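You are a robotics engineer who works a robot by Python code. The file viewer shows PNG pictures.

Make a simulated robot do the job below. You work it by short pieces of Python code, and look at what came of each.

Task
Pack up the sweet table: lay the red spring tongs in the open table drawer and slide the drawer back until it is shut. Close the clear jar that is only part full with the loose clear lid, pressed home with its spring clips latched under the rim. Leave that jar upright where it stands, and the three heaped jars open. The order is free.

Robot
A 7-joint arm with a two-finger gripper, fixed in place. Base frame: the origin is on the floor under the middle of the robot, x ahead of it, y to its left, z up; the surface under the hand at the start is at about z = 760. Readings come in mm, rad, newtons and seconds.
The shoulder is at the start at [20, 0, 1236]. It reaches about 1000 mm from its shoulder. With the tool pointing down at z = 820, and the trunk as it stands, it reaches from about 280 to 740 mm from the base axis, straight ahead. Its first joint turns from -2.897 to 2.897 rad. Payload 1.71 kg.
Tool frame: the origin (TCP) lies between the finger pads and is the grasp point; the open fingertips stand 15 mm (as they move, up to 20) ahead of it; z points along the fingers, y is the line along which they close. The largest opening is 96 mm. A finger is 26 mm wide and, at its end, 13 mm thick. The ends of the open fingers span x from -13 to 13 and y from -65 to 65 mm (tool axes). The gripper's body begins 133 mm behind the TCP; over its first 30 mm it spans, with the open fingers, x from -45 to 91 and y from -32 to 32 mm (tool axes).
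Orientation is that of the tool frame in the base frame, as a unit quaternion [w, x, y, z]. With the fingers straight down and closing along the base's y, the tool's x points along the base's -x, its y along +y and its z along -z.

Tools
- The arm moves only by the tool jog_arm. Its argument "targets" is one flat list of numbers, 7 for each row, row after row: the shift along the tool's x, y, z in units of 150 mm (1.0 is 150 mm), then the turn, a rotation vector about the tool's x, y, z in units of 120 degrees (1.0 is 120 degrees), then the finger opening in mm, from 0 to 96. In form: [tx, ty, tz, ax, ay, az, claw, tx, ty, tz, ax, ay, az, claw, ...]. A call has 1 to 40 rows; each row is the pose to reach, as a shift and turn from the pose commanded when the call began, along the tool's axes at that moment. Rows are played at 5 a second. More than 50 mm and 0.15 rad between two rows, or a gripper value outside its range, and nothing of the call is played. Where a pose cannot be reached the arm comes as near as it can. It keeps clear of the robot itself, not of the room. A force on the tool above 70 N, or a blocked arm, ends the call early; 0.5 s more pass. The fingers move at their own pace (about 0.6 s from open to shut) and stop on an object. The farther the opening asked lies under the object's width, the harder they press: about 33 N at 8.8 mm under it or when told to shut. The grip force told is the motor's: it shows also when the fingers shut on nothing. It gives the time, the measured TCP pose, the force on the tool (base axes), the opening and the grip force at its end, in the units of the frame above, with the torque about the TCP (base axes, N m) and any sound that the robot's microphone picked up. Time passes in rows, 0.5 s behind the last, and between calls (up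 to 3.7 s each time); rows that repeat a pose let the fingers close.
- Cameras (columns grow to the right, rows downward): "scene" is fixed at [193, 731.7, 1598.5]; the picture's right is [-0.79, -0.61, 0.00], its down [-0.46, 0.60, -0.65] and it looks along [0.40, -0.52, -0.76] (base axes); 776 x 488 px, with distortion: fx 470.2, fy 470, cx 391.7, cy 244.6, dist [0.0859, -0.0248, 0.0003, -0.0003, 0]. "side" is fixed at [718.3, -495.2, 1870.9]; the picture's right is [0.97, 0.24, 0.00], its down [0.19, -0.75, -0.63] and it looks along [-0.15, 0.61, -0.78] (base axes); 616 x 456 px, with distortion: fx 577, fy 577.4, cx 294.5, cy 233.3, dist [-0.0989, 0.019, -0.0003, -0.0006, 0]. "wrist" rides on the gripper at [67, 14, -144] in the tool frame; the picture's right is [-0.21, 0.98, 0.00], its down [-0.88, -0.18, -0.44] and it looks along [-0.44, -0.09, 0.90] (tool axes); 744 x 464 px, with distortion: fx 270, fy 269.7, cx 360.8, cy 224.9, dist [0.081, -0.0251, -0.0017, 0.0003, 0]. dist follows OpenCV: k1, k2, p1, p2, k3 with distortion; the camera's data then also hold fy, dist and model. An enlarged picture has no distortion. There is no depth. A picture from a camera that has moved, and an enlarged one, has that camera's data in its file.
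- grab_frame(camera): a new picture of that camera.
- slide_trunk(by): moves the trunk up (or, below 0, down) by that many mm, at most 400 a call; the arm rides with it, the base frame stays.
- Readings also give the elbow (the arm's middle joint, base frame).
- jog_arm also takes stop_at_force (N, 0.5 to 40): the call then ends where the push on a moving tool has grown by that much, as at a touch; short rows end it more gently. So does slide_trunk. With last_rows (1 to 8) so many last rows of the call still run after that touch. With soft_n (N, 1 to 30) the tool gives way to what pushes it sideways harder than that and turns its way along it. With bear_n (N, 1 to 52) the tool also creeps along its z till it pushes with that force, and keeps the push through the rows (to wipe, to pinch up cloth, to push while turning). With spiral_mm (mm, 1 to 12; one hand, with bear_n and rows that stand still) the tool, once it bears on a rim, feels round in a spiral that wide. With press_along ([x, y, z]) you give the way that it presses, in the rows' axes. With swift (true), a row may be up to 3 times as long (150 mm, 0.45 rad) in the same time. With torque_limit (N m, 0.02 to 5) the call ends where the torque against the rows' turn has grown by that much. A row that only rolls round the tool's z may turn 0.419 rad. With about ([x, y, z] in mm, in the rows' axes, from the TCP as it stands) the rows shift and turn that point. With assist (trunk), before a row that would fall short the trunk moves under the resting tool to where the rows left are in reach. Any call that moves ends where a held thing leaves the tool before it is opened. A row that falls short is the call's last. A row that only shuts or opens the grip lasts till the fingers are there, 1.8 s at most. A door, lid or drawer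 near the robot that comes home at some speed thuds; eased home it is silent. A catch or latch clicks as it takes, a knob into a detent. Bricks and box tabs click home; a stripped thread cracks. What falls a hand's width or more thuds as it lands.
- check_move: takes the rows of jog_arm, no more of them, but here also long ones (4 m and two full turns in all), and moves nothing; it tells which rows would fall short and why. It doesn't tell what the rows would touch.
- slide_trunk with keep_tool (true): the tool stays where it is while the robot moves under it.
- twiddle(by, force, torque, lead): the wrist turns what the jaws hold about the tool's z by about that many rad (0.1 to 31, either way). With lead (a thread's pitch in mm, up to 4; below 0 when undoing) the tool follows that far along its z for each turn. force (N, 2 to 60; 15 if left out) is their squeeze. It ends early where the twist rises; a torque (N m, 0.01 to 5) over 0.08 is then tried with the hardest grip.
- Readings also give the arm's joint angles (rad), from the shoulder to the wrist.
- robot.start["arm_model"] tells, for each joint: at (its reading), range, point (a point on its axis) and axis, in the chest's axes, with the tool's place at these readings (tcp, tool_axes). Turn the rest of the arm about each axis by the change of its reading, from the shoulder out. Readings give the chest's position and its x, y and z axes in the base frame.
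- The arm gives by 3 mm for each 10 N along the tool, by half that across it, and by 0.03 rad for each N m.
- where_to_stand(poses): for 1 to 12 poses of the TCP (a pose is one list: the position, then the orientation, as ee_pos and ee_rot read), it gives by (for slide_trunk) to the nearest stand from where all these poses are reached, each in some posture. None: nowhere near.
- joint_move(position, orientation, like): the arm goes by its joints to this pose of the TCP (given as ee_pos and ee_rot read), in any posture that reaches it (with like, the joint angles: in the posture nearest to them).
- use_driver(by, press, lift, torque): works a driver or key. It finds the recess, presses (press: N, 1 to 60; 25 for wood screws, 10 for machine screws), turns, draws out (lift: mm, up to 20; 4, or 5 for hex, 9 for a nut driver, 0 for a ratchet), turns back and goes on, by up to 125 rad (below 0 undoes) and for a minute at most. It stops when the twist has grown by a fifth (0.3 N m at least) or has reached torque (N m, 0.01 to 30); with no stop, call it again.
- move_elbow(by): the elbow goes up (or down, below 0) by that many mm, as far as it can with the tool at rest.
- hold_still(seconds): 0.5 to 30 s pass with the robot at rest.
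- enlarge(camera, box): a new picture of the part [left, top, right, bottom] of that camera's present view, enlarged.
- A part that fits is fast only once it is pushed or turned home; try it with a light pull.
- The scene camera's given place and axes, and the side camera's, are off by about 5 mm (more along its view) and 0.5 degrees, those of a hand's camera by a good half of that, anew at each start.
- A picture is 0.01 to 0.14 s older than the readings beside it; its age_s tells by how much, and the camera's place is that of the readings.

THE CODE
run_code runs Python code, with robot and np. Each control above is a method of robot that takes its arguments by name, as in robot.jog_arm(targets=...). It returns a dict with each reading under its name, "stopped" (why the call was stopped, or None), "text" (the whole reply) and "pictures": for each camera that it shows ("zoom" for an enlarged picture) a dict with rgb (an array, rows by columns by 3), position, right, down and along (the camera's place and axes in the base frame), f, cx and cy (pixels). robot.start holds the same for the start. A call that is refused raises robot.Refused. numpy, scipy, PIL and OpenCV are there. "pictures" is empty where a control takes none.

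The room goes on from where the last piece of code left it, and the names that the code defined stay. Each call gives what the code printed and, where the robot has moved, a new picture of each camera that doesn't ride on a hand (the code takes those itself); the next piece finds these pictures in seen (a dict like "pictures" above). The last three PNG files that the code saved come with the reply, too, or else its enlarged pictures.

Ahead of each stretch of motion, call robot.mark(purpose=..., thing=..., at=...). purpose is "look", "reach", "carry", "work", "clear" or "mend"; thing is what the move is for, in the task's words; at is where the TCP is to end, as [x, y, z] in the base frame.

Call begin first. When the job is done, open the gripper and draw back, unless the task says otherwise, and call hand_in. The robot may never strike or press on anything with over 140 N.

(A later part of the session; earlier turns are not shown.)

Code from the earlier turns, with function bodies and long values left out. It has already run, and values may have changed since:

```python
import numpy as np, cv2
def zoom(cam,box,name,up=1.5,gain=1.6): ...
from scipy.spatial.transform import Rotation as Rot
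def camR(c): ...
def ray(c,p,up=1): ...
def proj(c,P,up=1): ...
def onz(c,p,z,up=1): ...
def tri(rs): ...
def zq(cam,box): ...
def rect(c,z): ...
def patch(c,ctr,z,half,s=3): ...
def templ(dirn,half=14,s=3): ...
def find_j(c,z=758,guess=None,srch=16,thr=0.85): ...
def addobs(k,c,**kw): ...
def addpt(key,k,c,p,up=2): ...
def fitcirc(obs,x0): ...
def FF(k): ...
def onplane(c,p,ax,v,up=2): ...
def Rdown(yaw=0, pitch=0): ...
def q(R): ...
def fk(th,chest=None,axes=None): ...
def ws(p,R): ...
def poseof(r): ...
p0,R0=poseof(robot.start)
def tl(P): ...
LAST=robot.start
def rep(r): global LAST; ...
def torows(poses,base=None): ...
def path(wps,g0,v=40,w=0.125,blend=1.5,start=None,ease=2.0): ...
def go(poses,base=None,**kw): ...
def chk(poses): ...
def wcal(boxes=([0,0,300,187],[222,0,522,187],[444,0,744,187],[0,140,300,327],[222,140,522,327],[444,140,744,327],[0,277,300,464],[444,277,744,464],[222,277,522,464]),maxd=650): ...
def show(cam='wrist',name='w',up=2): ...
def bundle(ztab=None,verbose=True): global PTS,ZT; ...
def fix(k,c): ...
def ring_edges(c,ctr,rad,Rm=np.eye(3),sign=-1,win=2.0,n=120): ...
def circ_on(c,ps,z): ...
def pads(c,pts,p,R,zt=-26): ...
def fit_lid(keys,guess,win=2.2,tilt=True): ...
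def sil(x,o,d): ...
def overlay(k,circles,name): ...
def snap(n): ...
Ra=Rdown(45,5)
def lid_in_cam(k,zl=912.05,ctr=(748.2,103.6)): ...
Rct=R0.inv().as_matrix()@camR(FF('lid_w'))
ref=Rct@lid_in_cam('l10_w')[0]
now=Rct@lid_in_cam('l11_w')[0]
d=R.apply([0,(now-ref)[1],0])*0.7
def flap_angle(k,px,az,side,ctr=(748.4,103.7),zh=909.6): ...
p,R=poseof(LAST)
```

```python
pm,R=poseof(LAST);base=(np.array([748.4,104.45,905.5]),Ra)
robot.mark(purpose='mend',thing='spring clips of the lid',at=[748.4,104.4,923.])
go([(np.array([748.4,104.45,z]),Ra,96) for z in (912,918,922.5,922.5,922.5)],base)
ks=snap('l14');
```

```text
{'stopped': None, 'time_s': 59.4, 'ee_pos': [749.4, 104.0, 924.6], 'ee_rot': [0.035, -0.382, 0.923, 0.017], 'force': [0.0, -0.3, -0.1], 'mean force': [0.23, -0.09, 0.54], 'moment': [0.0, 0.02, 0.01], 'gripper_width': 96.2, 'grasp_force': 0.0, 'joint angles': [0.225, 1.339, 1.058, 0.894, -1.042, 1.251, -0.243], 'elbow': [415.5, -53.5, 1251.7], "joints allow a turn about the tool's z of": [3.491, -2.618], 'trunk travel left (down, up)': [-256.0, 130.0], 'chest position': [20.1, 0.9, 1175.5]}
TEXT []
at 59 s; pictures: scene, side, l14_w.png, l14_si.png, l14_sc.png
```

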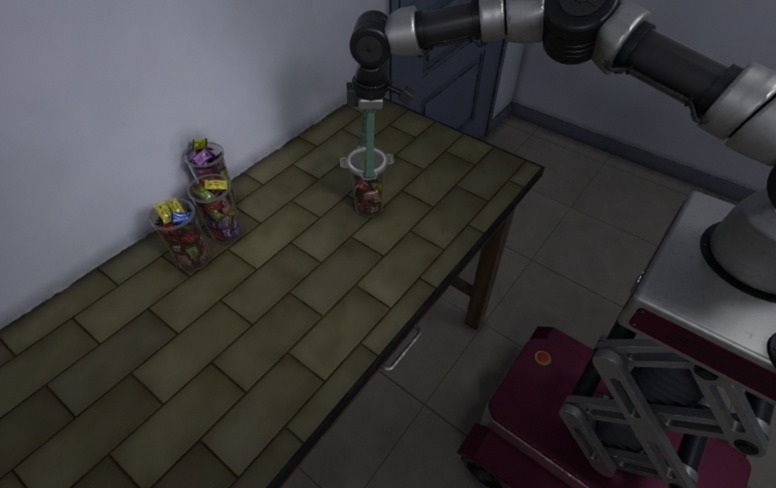

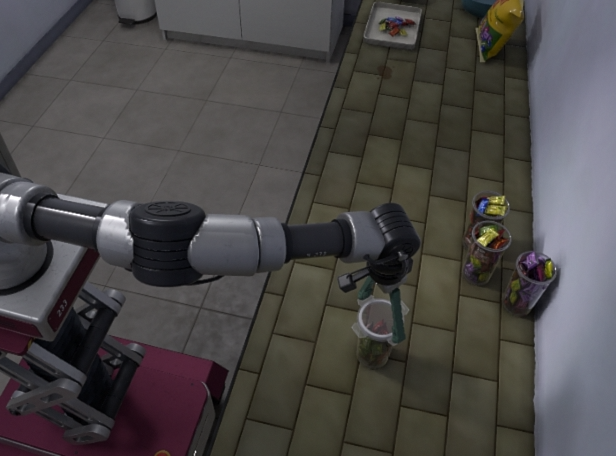

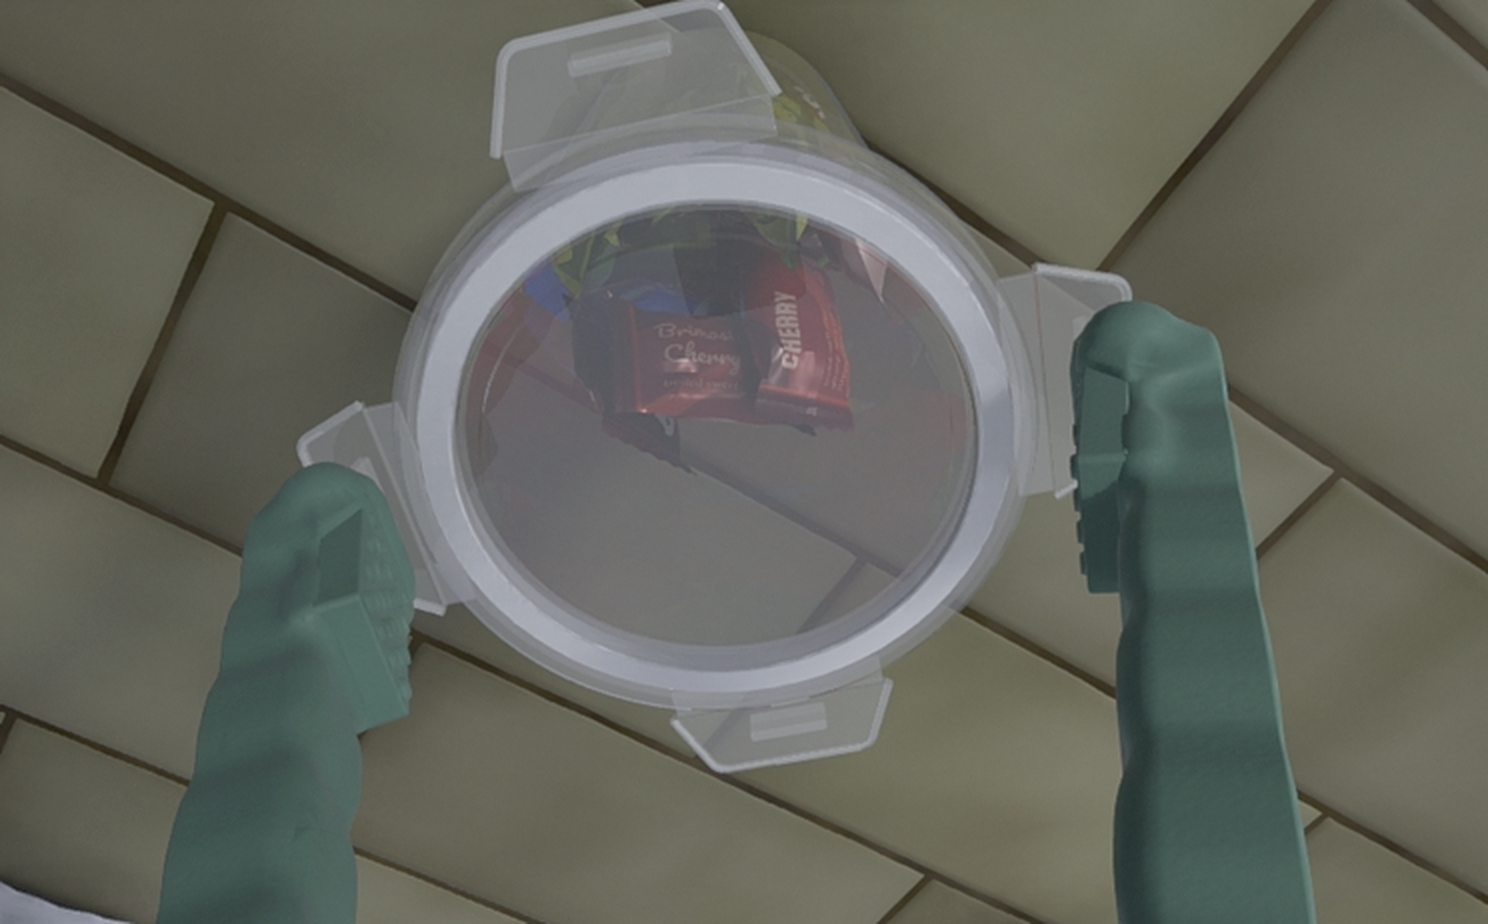

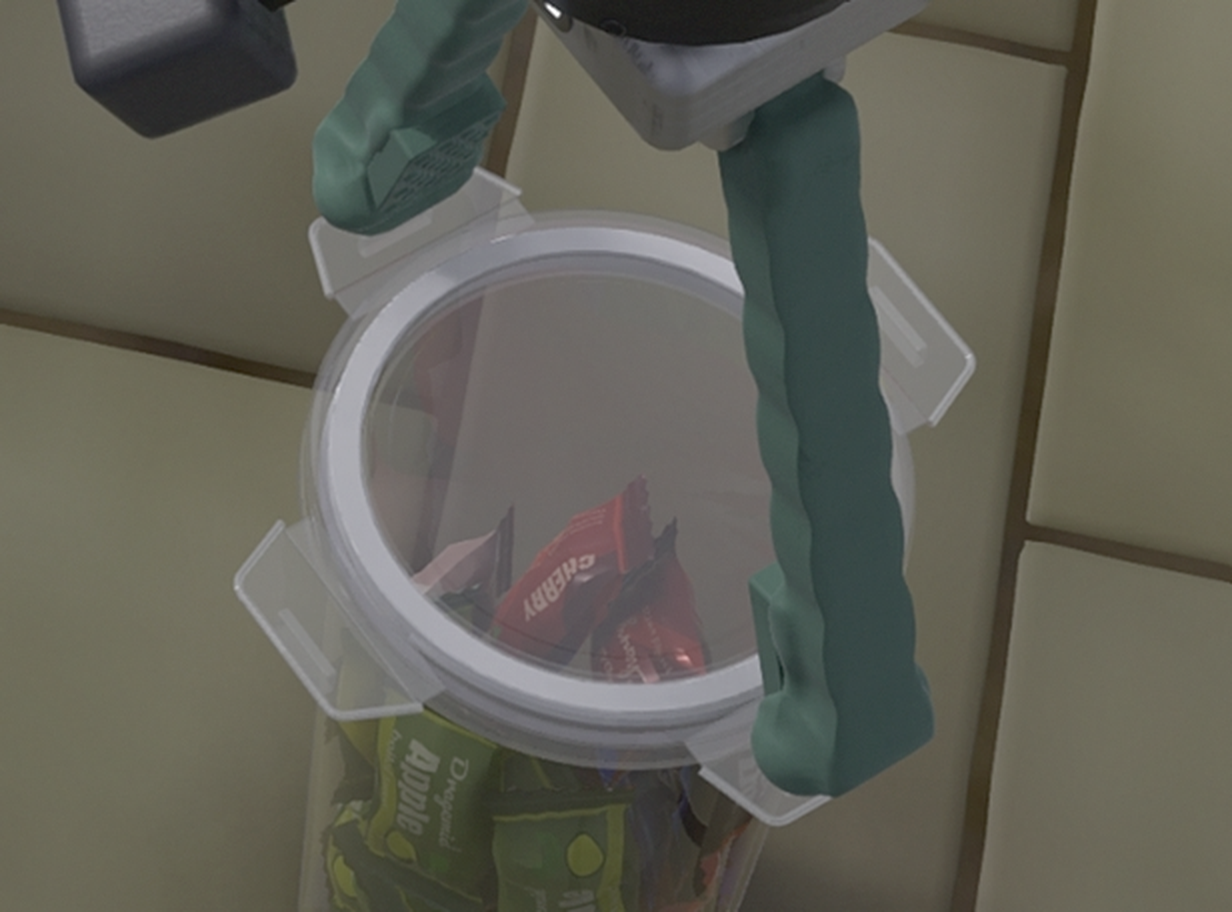

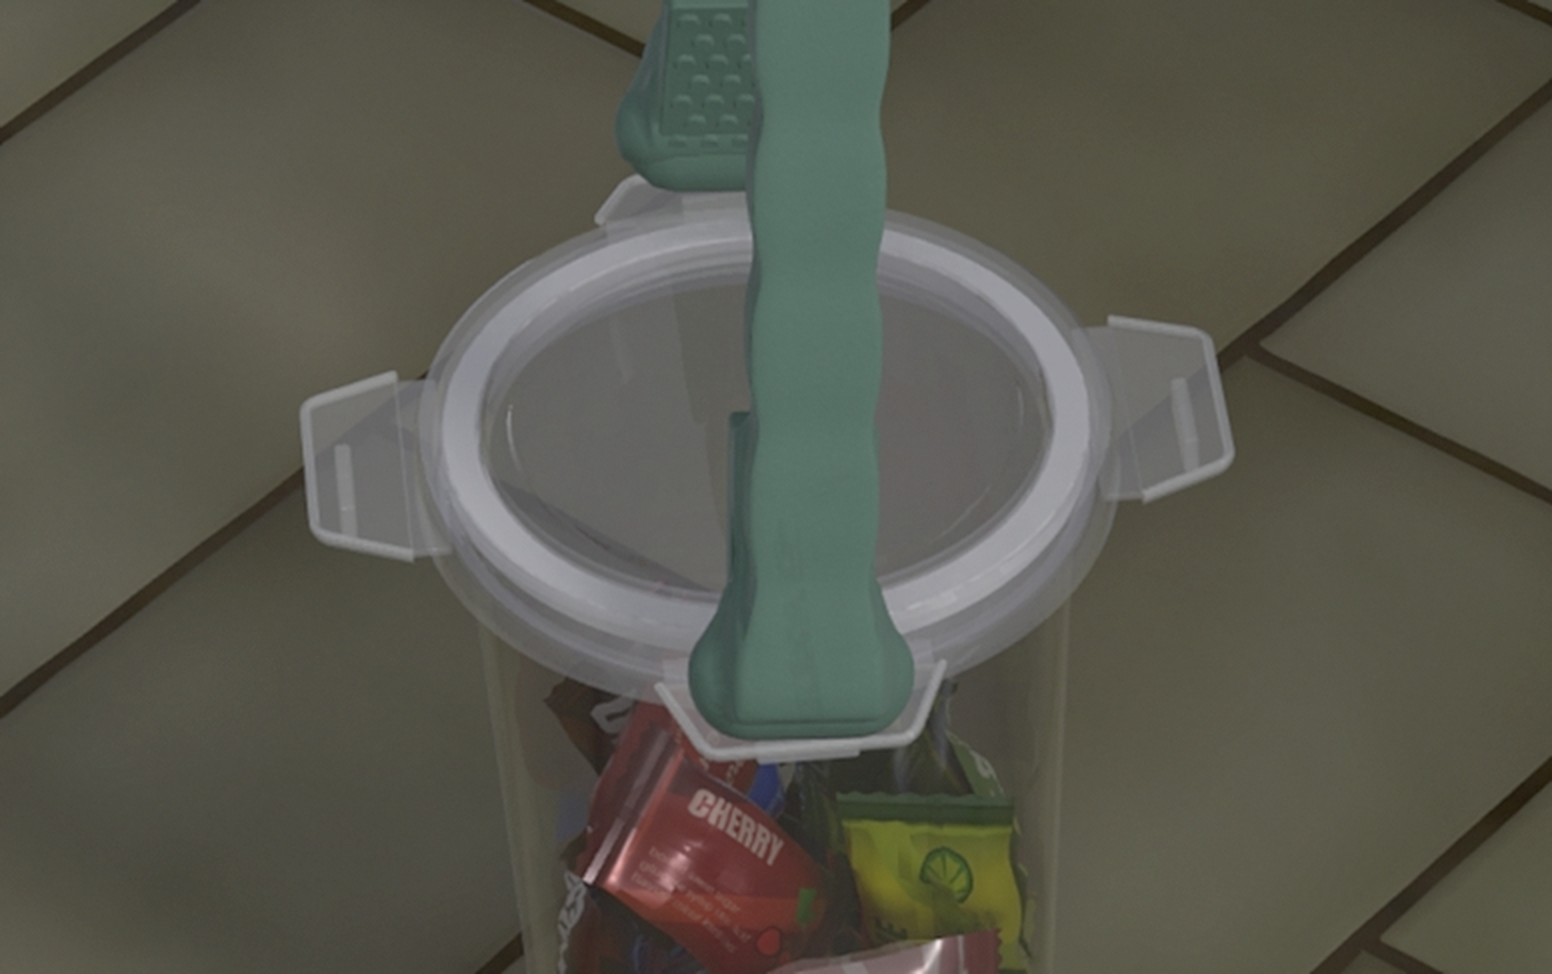

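```python
x7=fit_lid(ks[1:],np.array([749.3,102.2,912.05]))
def clip_pose(al,sg,ctr,z,roll=3.5,lean=5):
    u=np.array([np.cos(np.radians(al)),np.sin(np.radians(al)),0]);t=sg*np.array([-u[1],u[0],0])
    axd=al-sg*19.6;yaw=(axd-90+90)%180-90
    yh=np.array([np.cos(np.radians(axd)),np.sin(np.radians(axd)),0])
    R=Rot.from_rotvec(np.cross([0,0,1],yh)*np.radians(roll))*Rdown(yaw,lean)
    m=np.r_[ctr[:2],0]+8.75*u+19.57*t
    p=m-R.apply([0.9,-1.2,8.5]);p[2]=z
    return p,R
def tips(p,R,half=55.25):
    return np.array([p+R.apply([0.9+sx*6.5,-1.2+sy*half,8.5]) for sy in (1,-1) for sx in (-1,1)])
for al,sg in ((315,-1),(135,1),(225,-1),(45,1)):
    p_,R_=clip_pose(al,sg,x7,914);T_=tips(p_,R_,52.05)-np.r_[x7[:2],0]
    print(al,p_,np.c_[np.hypot(T_[:,0],T_[:,1]),np.degrees(np.arctan2(T_[:,1],T_[:,0]))%360,T_[:,2]].round(1).tolist())
p,R=poseof(LAST);p1,R1=clip_pose(315,-1,x7,933)
robot.mark(purpose='reach',thing='spring clips of the lid',at=[float(v) for v in p1])
ps=path([(p+[0,0,9],R,96),(p1,R1,96)],96,v=10,w=0.12);chk(ps+[(p1-[0,0,20],R1,96)])
go(ps)
ks=snap('l15');x8=fit_lid(ks[1:],x7[:3]);fit_lid(ks,x8[:3]);print(p1)
```

```text
lid [749.25 101.73 912.09] tilt deg [-0.03  0.15] med 0.151 190
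315 [741.05  82.13 914.  ] [[52.4, 171.1, 909.1], [57.5, 183.6, 908.0], [55.7, 319.1, 902.8], [60.4, 307.1, 901.7]]
135 [728.62  95.7  914.  ] [[55.7, 130.9, 902.9], [60.4, 142.9, 901.8], [52.4, 278.9, 909.3], [57.5, 266.4, 908.2]]
225 [729.65 109.92 914.  ] [[52.4, 81.1, 909.1], [57.5, 93.6, 908.0], [55.7, 229.1, 902.8], [60.4, 217.1, 901.7]]
45 [743.22 122.35 914.  ] [[55.7, 40.9, 902.9], [60.4, 52.9, 901.8], [52.4, 188.9, 909.3], [57.5, 176.4, 908.2]]
7 every row is in reach
{'stopped': None, 'time_s': 60.8, 'ee_pos': [739.4, 83.0, 931.7], 'ee_rot': [0.022, -0.533, 0.844, 0.052], 'force': [-0.4, -0.3, 0.3], 'moment': [-0.01, 0.04, -0.02], 'gripper_width': 96.2, 'grasp_force': 0.1, 'joint angles': [0.269, 1.358, 1.11, 0.85, -1.0, 1.333, -0.663], 'elbow': [409.1, -74.3, 1246.7], "joints allow a turn about the tool's z of": [3.84, -2.269], 'trunk travel left (down, up)': [-256.0, 130.0], 'chest position': [20.1, 0.9, 1175.5]}
TEXT []
lid [749.43 101.77 912.09] tilt deg [-0.22  0.51] med 0.2 169
lid [748.99 102.05 912.49] tilt deg [0.   0.41] med 0.206 276
[741.05  82.13 933.  ]
at 61 s; pictures: scene, side, l15_w.png, l15_si.png, l15_sc.png
```

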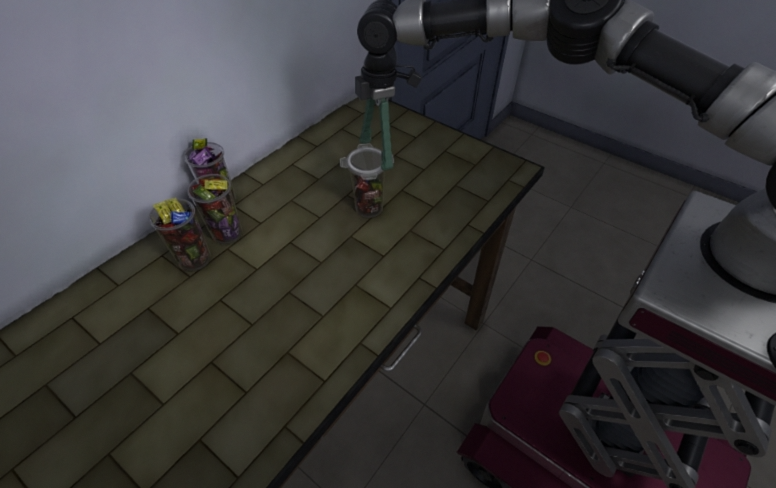

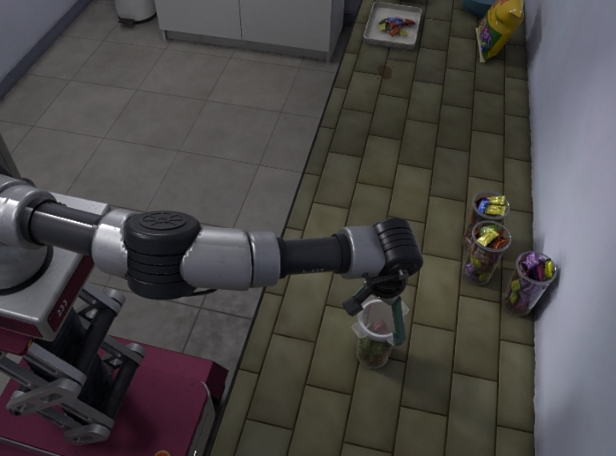

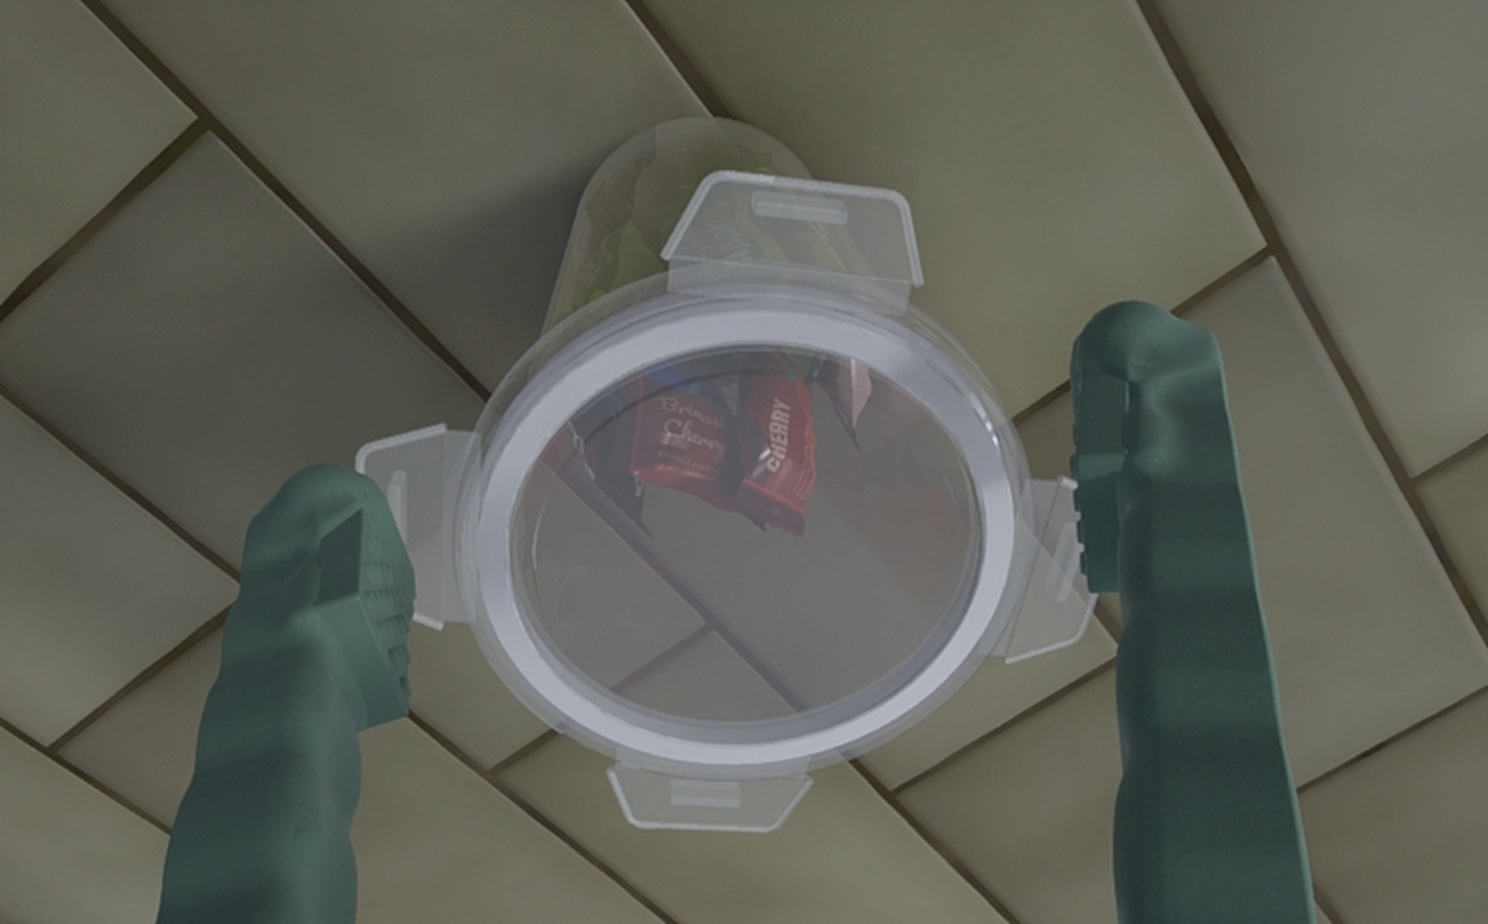

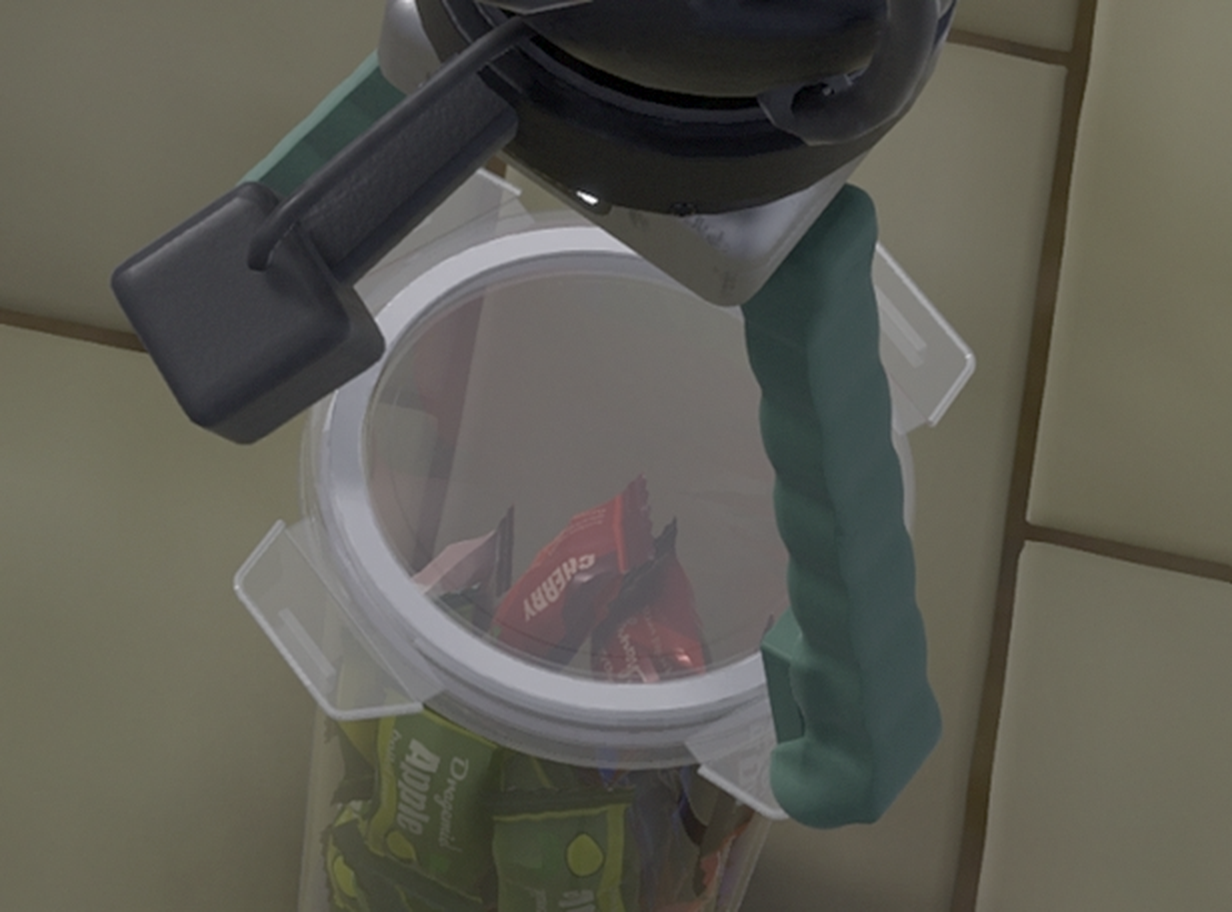

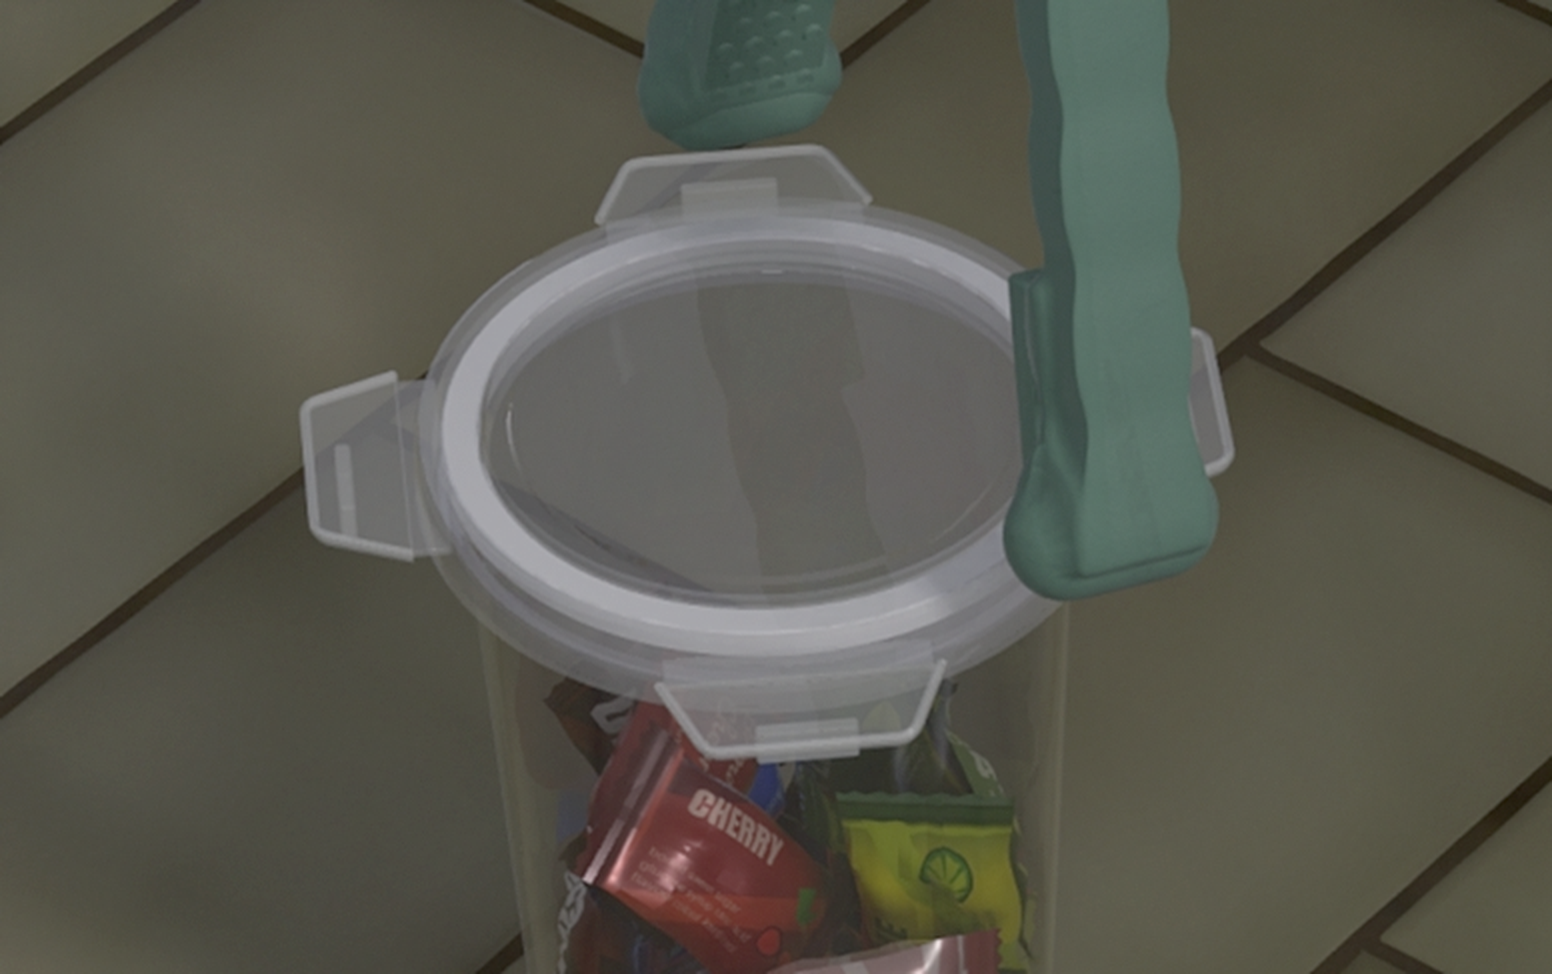

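```python
p,R=poseof(LAST);pt,R1=clip_pose(315,-1,x7,914);d=(pt-p)*[0.7,0.7,0]
robot.mark(purpose='work',thing='spring clips of the lid',at=[float(v) for v in pt])
go([(np.r_[(p+d)[:2],z],R,96) for z in (928,924,920,916.5,913.5)],stop_at_force=5)
ks=snap('l16');x9=fit_lid(ks[1:],x7[:3]);fit_lid(ks,x9[:3]);print(pt)
```

```text
{'stopped': None, 'time_s': 62.8, 'ee_pos': [741.6, 82.0, 911.7], 'ee_rot': [0.024, -0.532, 0.845, 0.051], 'force': [0.8, -0.6, 2.4], 'moment': [-0.02, -0.06, -0.05], 'gripper_width': 96.2, 'grasp_force': 0.1, 'joint angles': [0.271, 1.398, 1.143, 0.84, -1.052, 1.326, -0.654], 'elbow': [416.0, -74.6, 1230.1], "joints allow a turn about the tool's z of": [3.84, -2.269], 'trunk travel left (down, up)': [-256.0, 130.0], 'chest position': [20.0, 0.8, 1175.5]}
TEXT []
lid [748.1  102.95 912.26] tilt deg [-0.01  0.18] med 0.099 147
lid [748.67 102.96 911.96] tilt deg [-0.3   0.33] med 0.145 276
[741.05  82.13 914.  ]
at 63 s; pictures: scene, side, l16_w.png, l16_si.png, l16_sc.png
```

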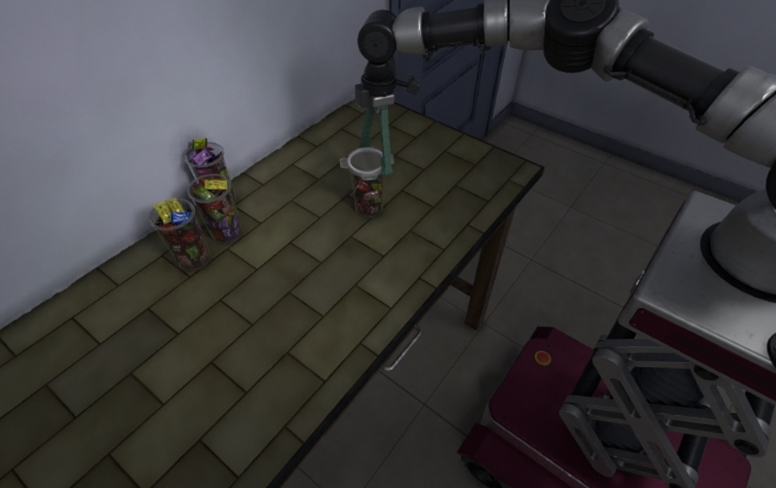

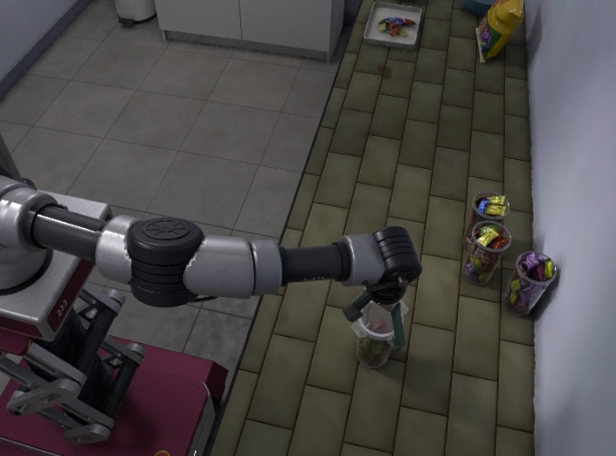

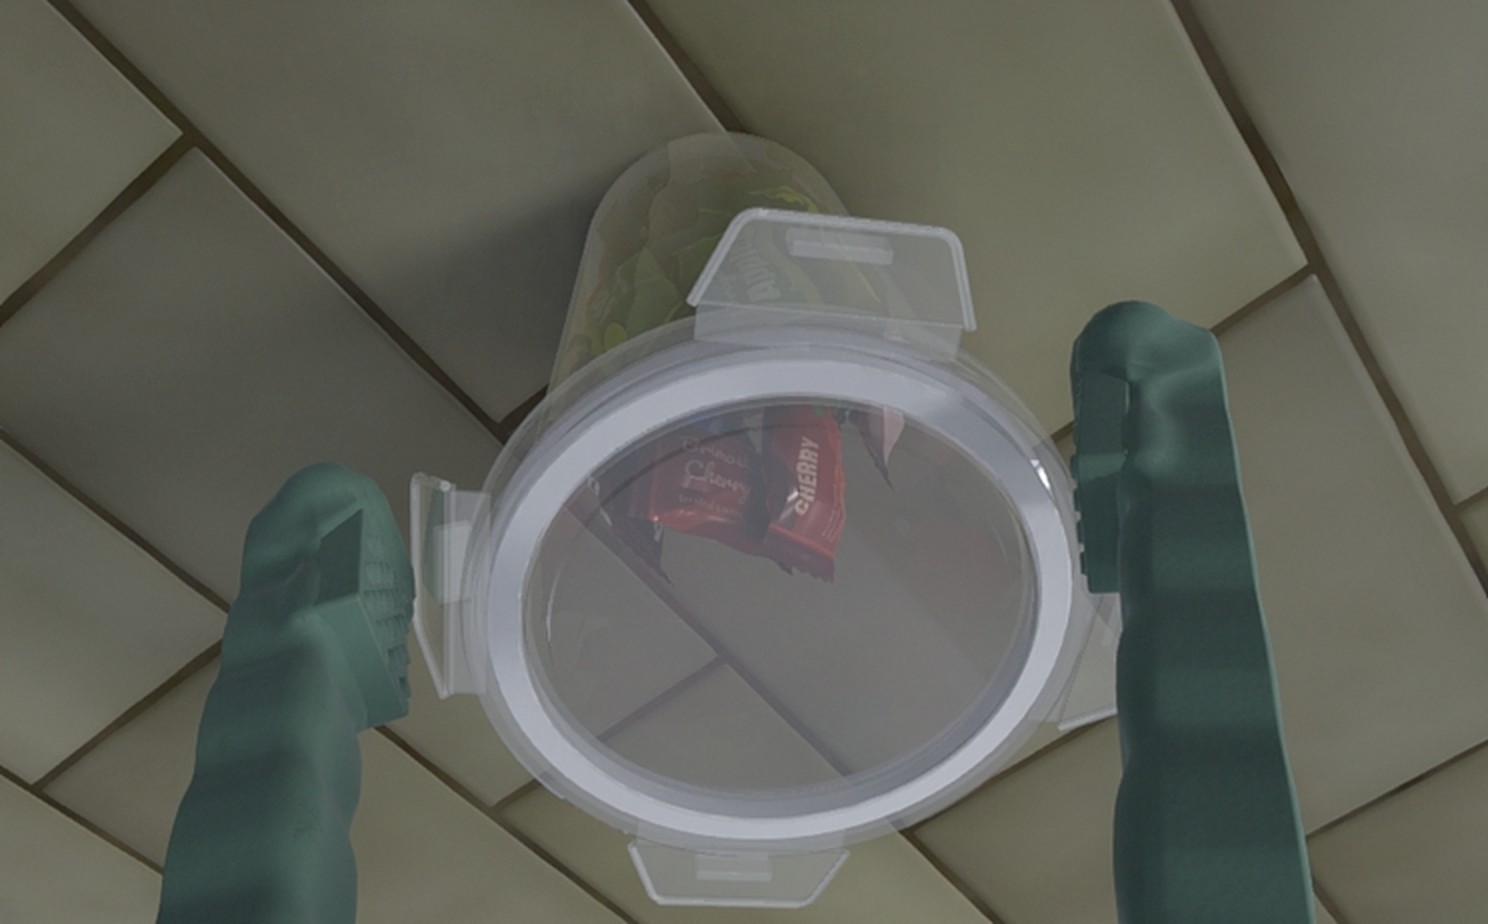

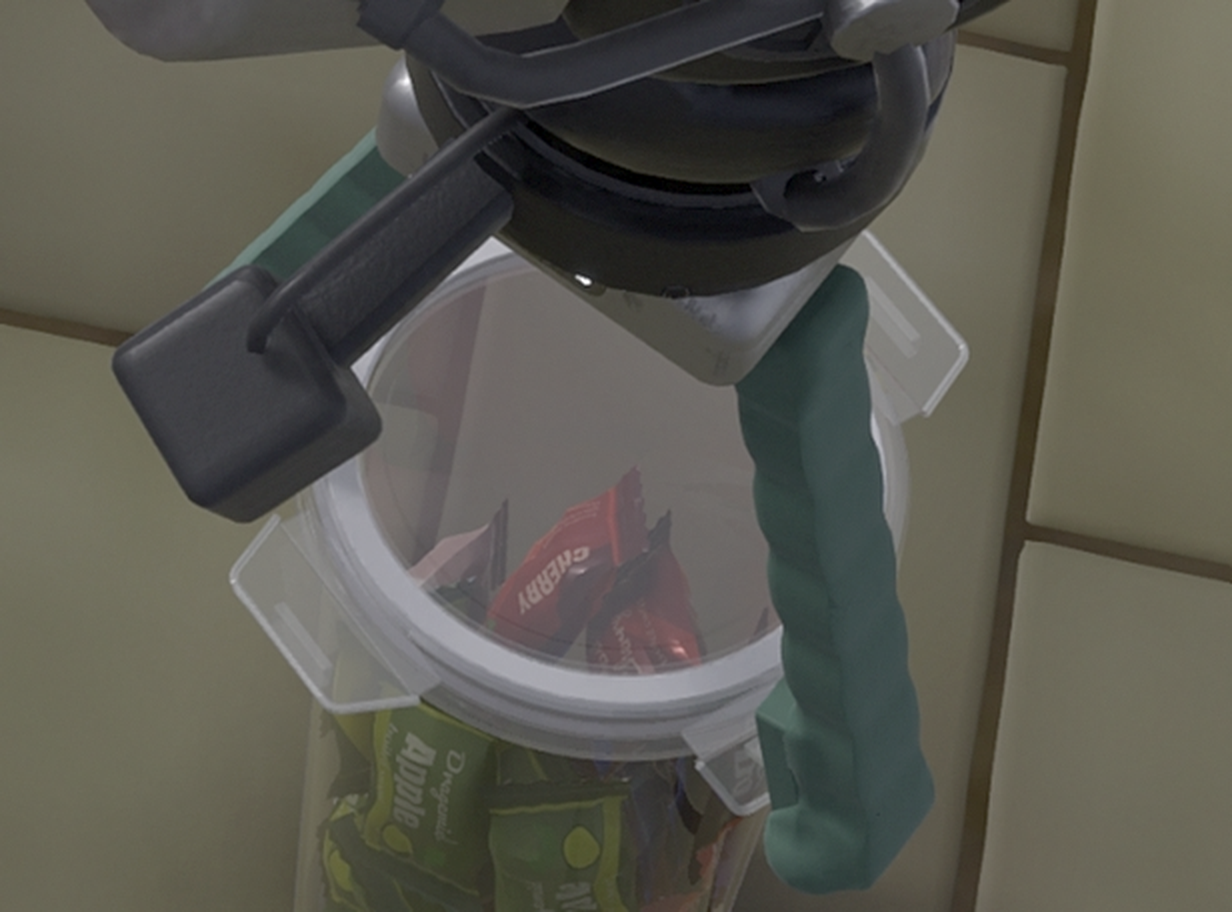

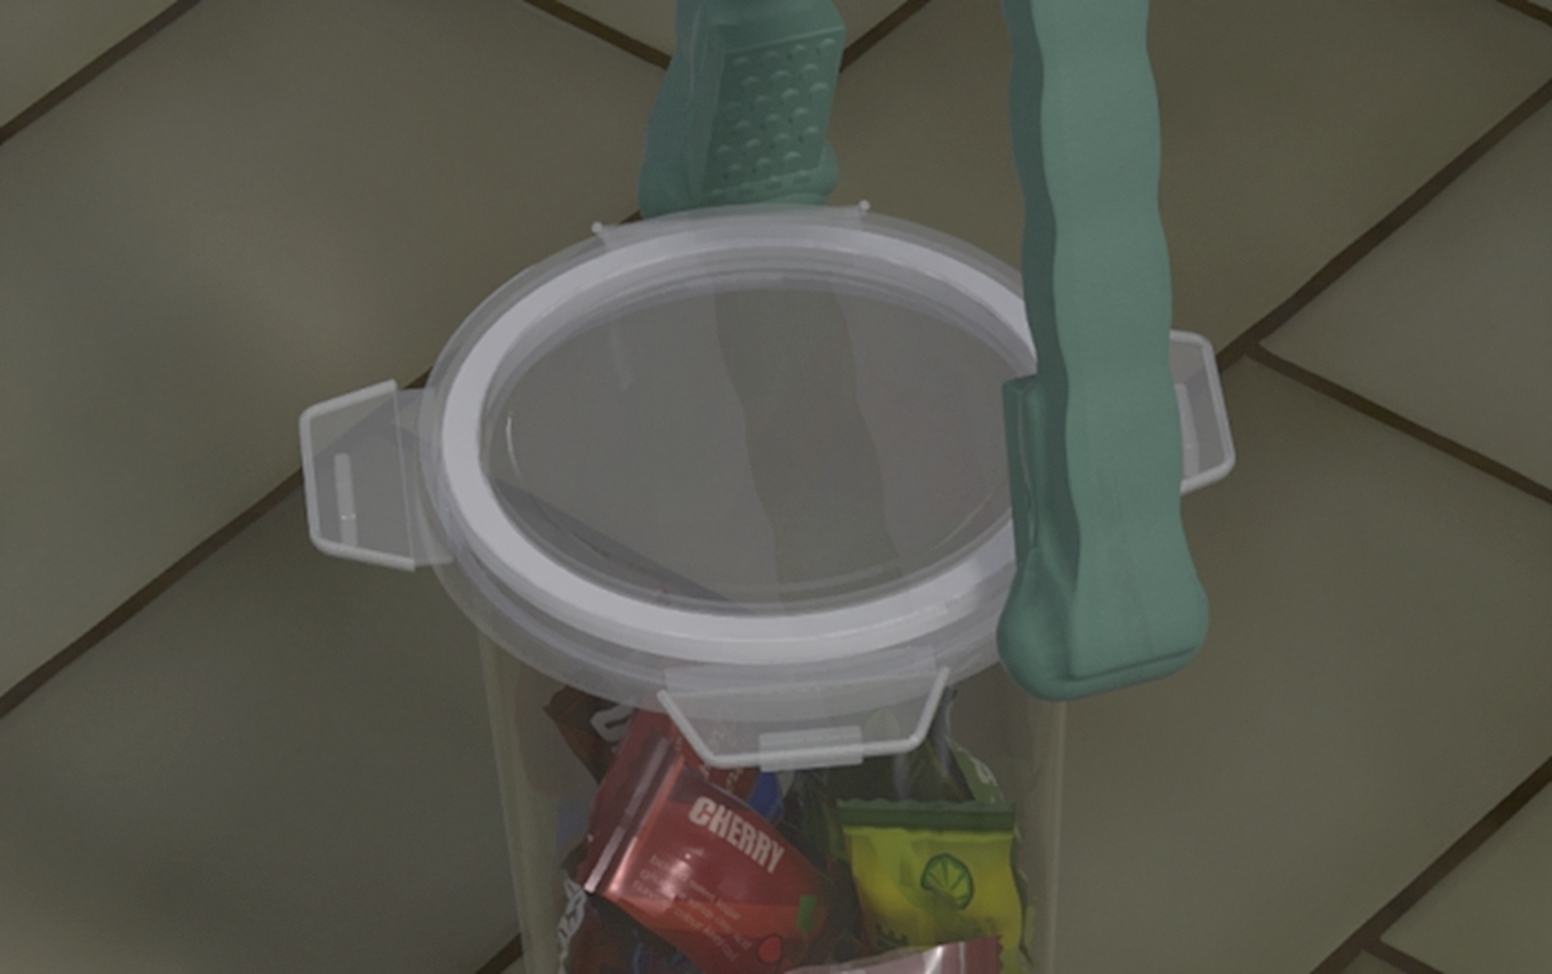

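```python
p,R=poseof(LAST)
go([(p+[0,0,0.6],R,88),(p+[0,0,0.6],R,80),(p+[0,0,0.6],R,80)])
ks=snap('l17');x9=fit_lid(ks[1:],x7[:3]);fit_lid(ks,x9[:3]);
```

```text
{'stopped': None, 'time_s': 64.0, 'ee_pos': [740.4, 82.5, 913.2], 'ee_rot': [0.024, -0.532, 0.845, 0.052], 'force': [0.1, 1.1, 1.6], 'mean force': [0.27, 0.53, 2.11], 'moment': [0.06, 0.06, -0.03], 'gripper_width': 90.4, 'grasp_force': 29.5, 'joint angles': [0.274, 1.398, 1.145, 0.843, -1.049, 1.326, -0.654], 'elbow': [414.9, -76.5, 1227.8], "joints allow a turn about the tool's z of": [3.84, -2.269], 'trunk travel left (down, up)': [-256.0, 130.0], 'chest position': [20.0, 0.9, 1175.5], 'heard': 'click'}
TEXT []
lid [748.75 102.17 912.49] tilt deg [-1.22 -0.05] med 0.141 151
lid [749.08 101.78 911.35] tilt deg [-0.03  0.09] med 0.1 271
at 64 s; pictures: scene, side, l17_w.png, l17_si.png, l17_sc.png
```

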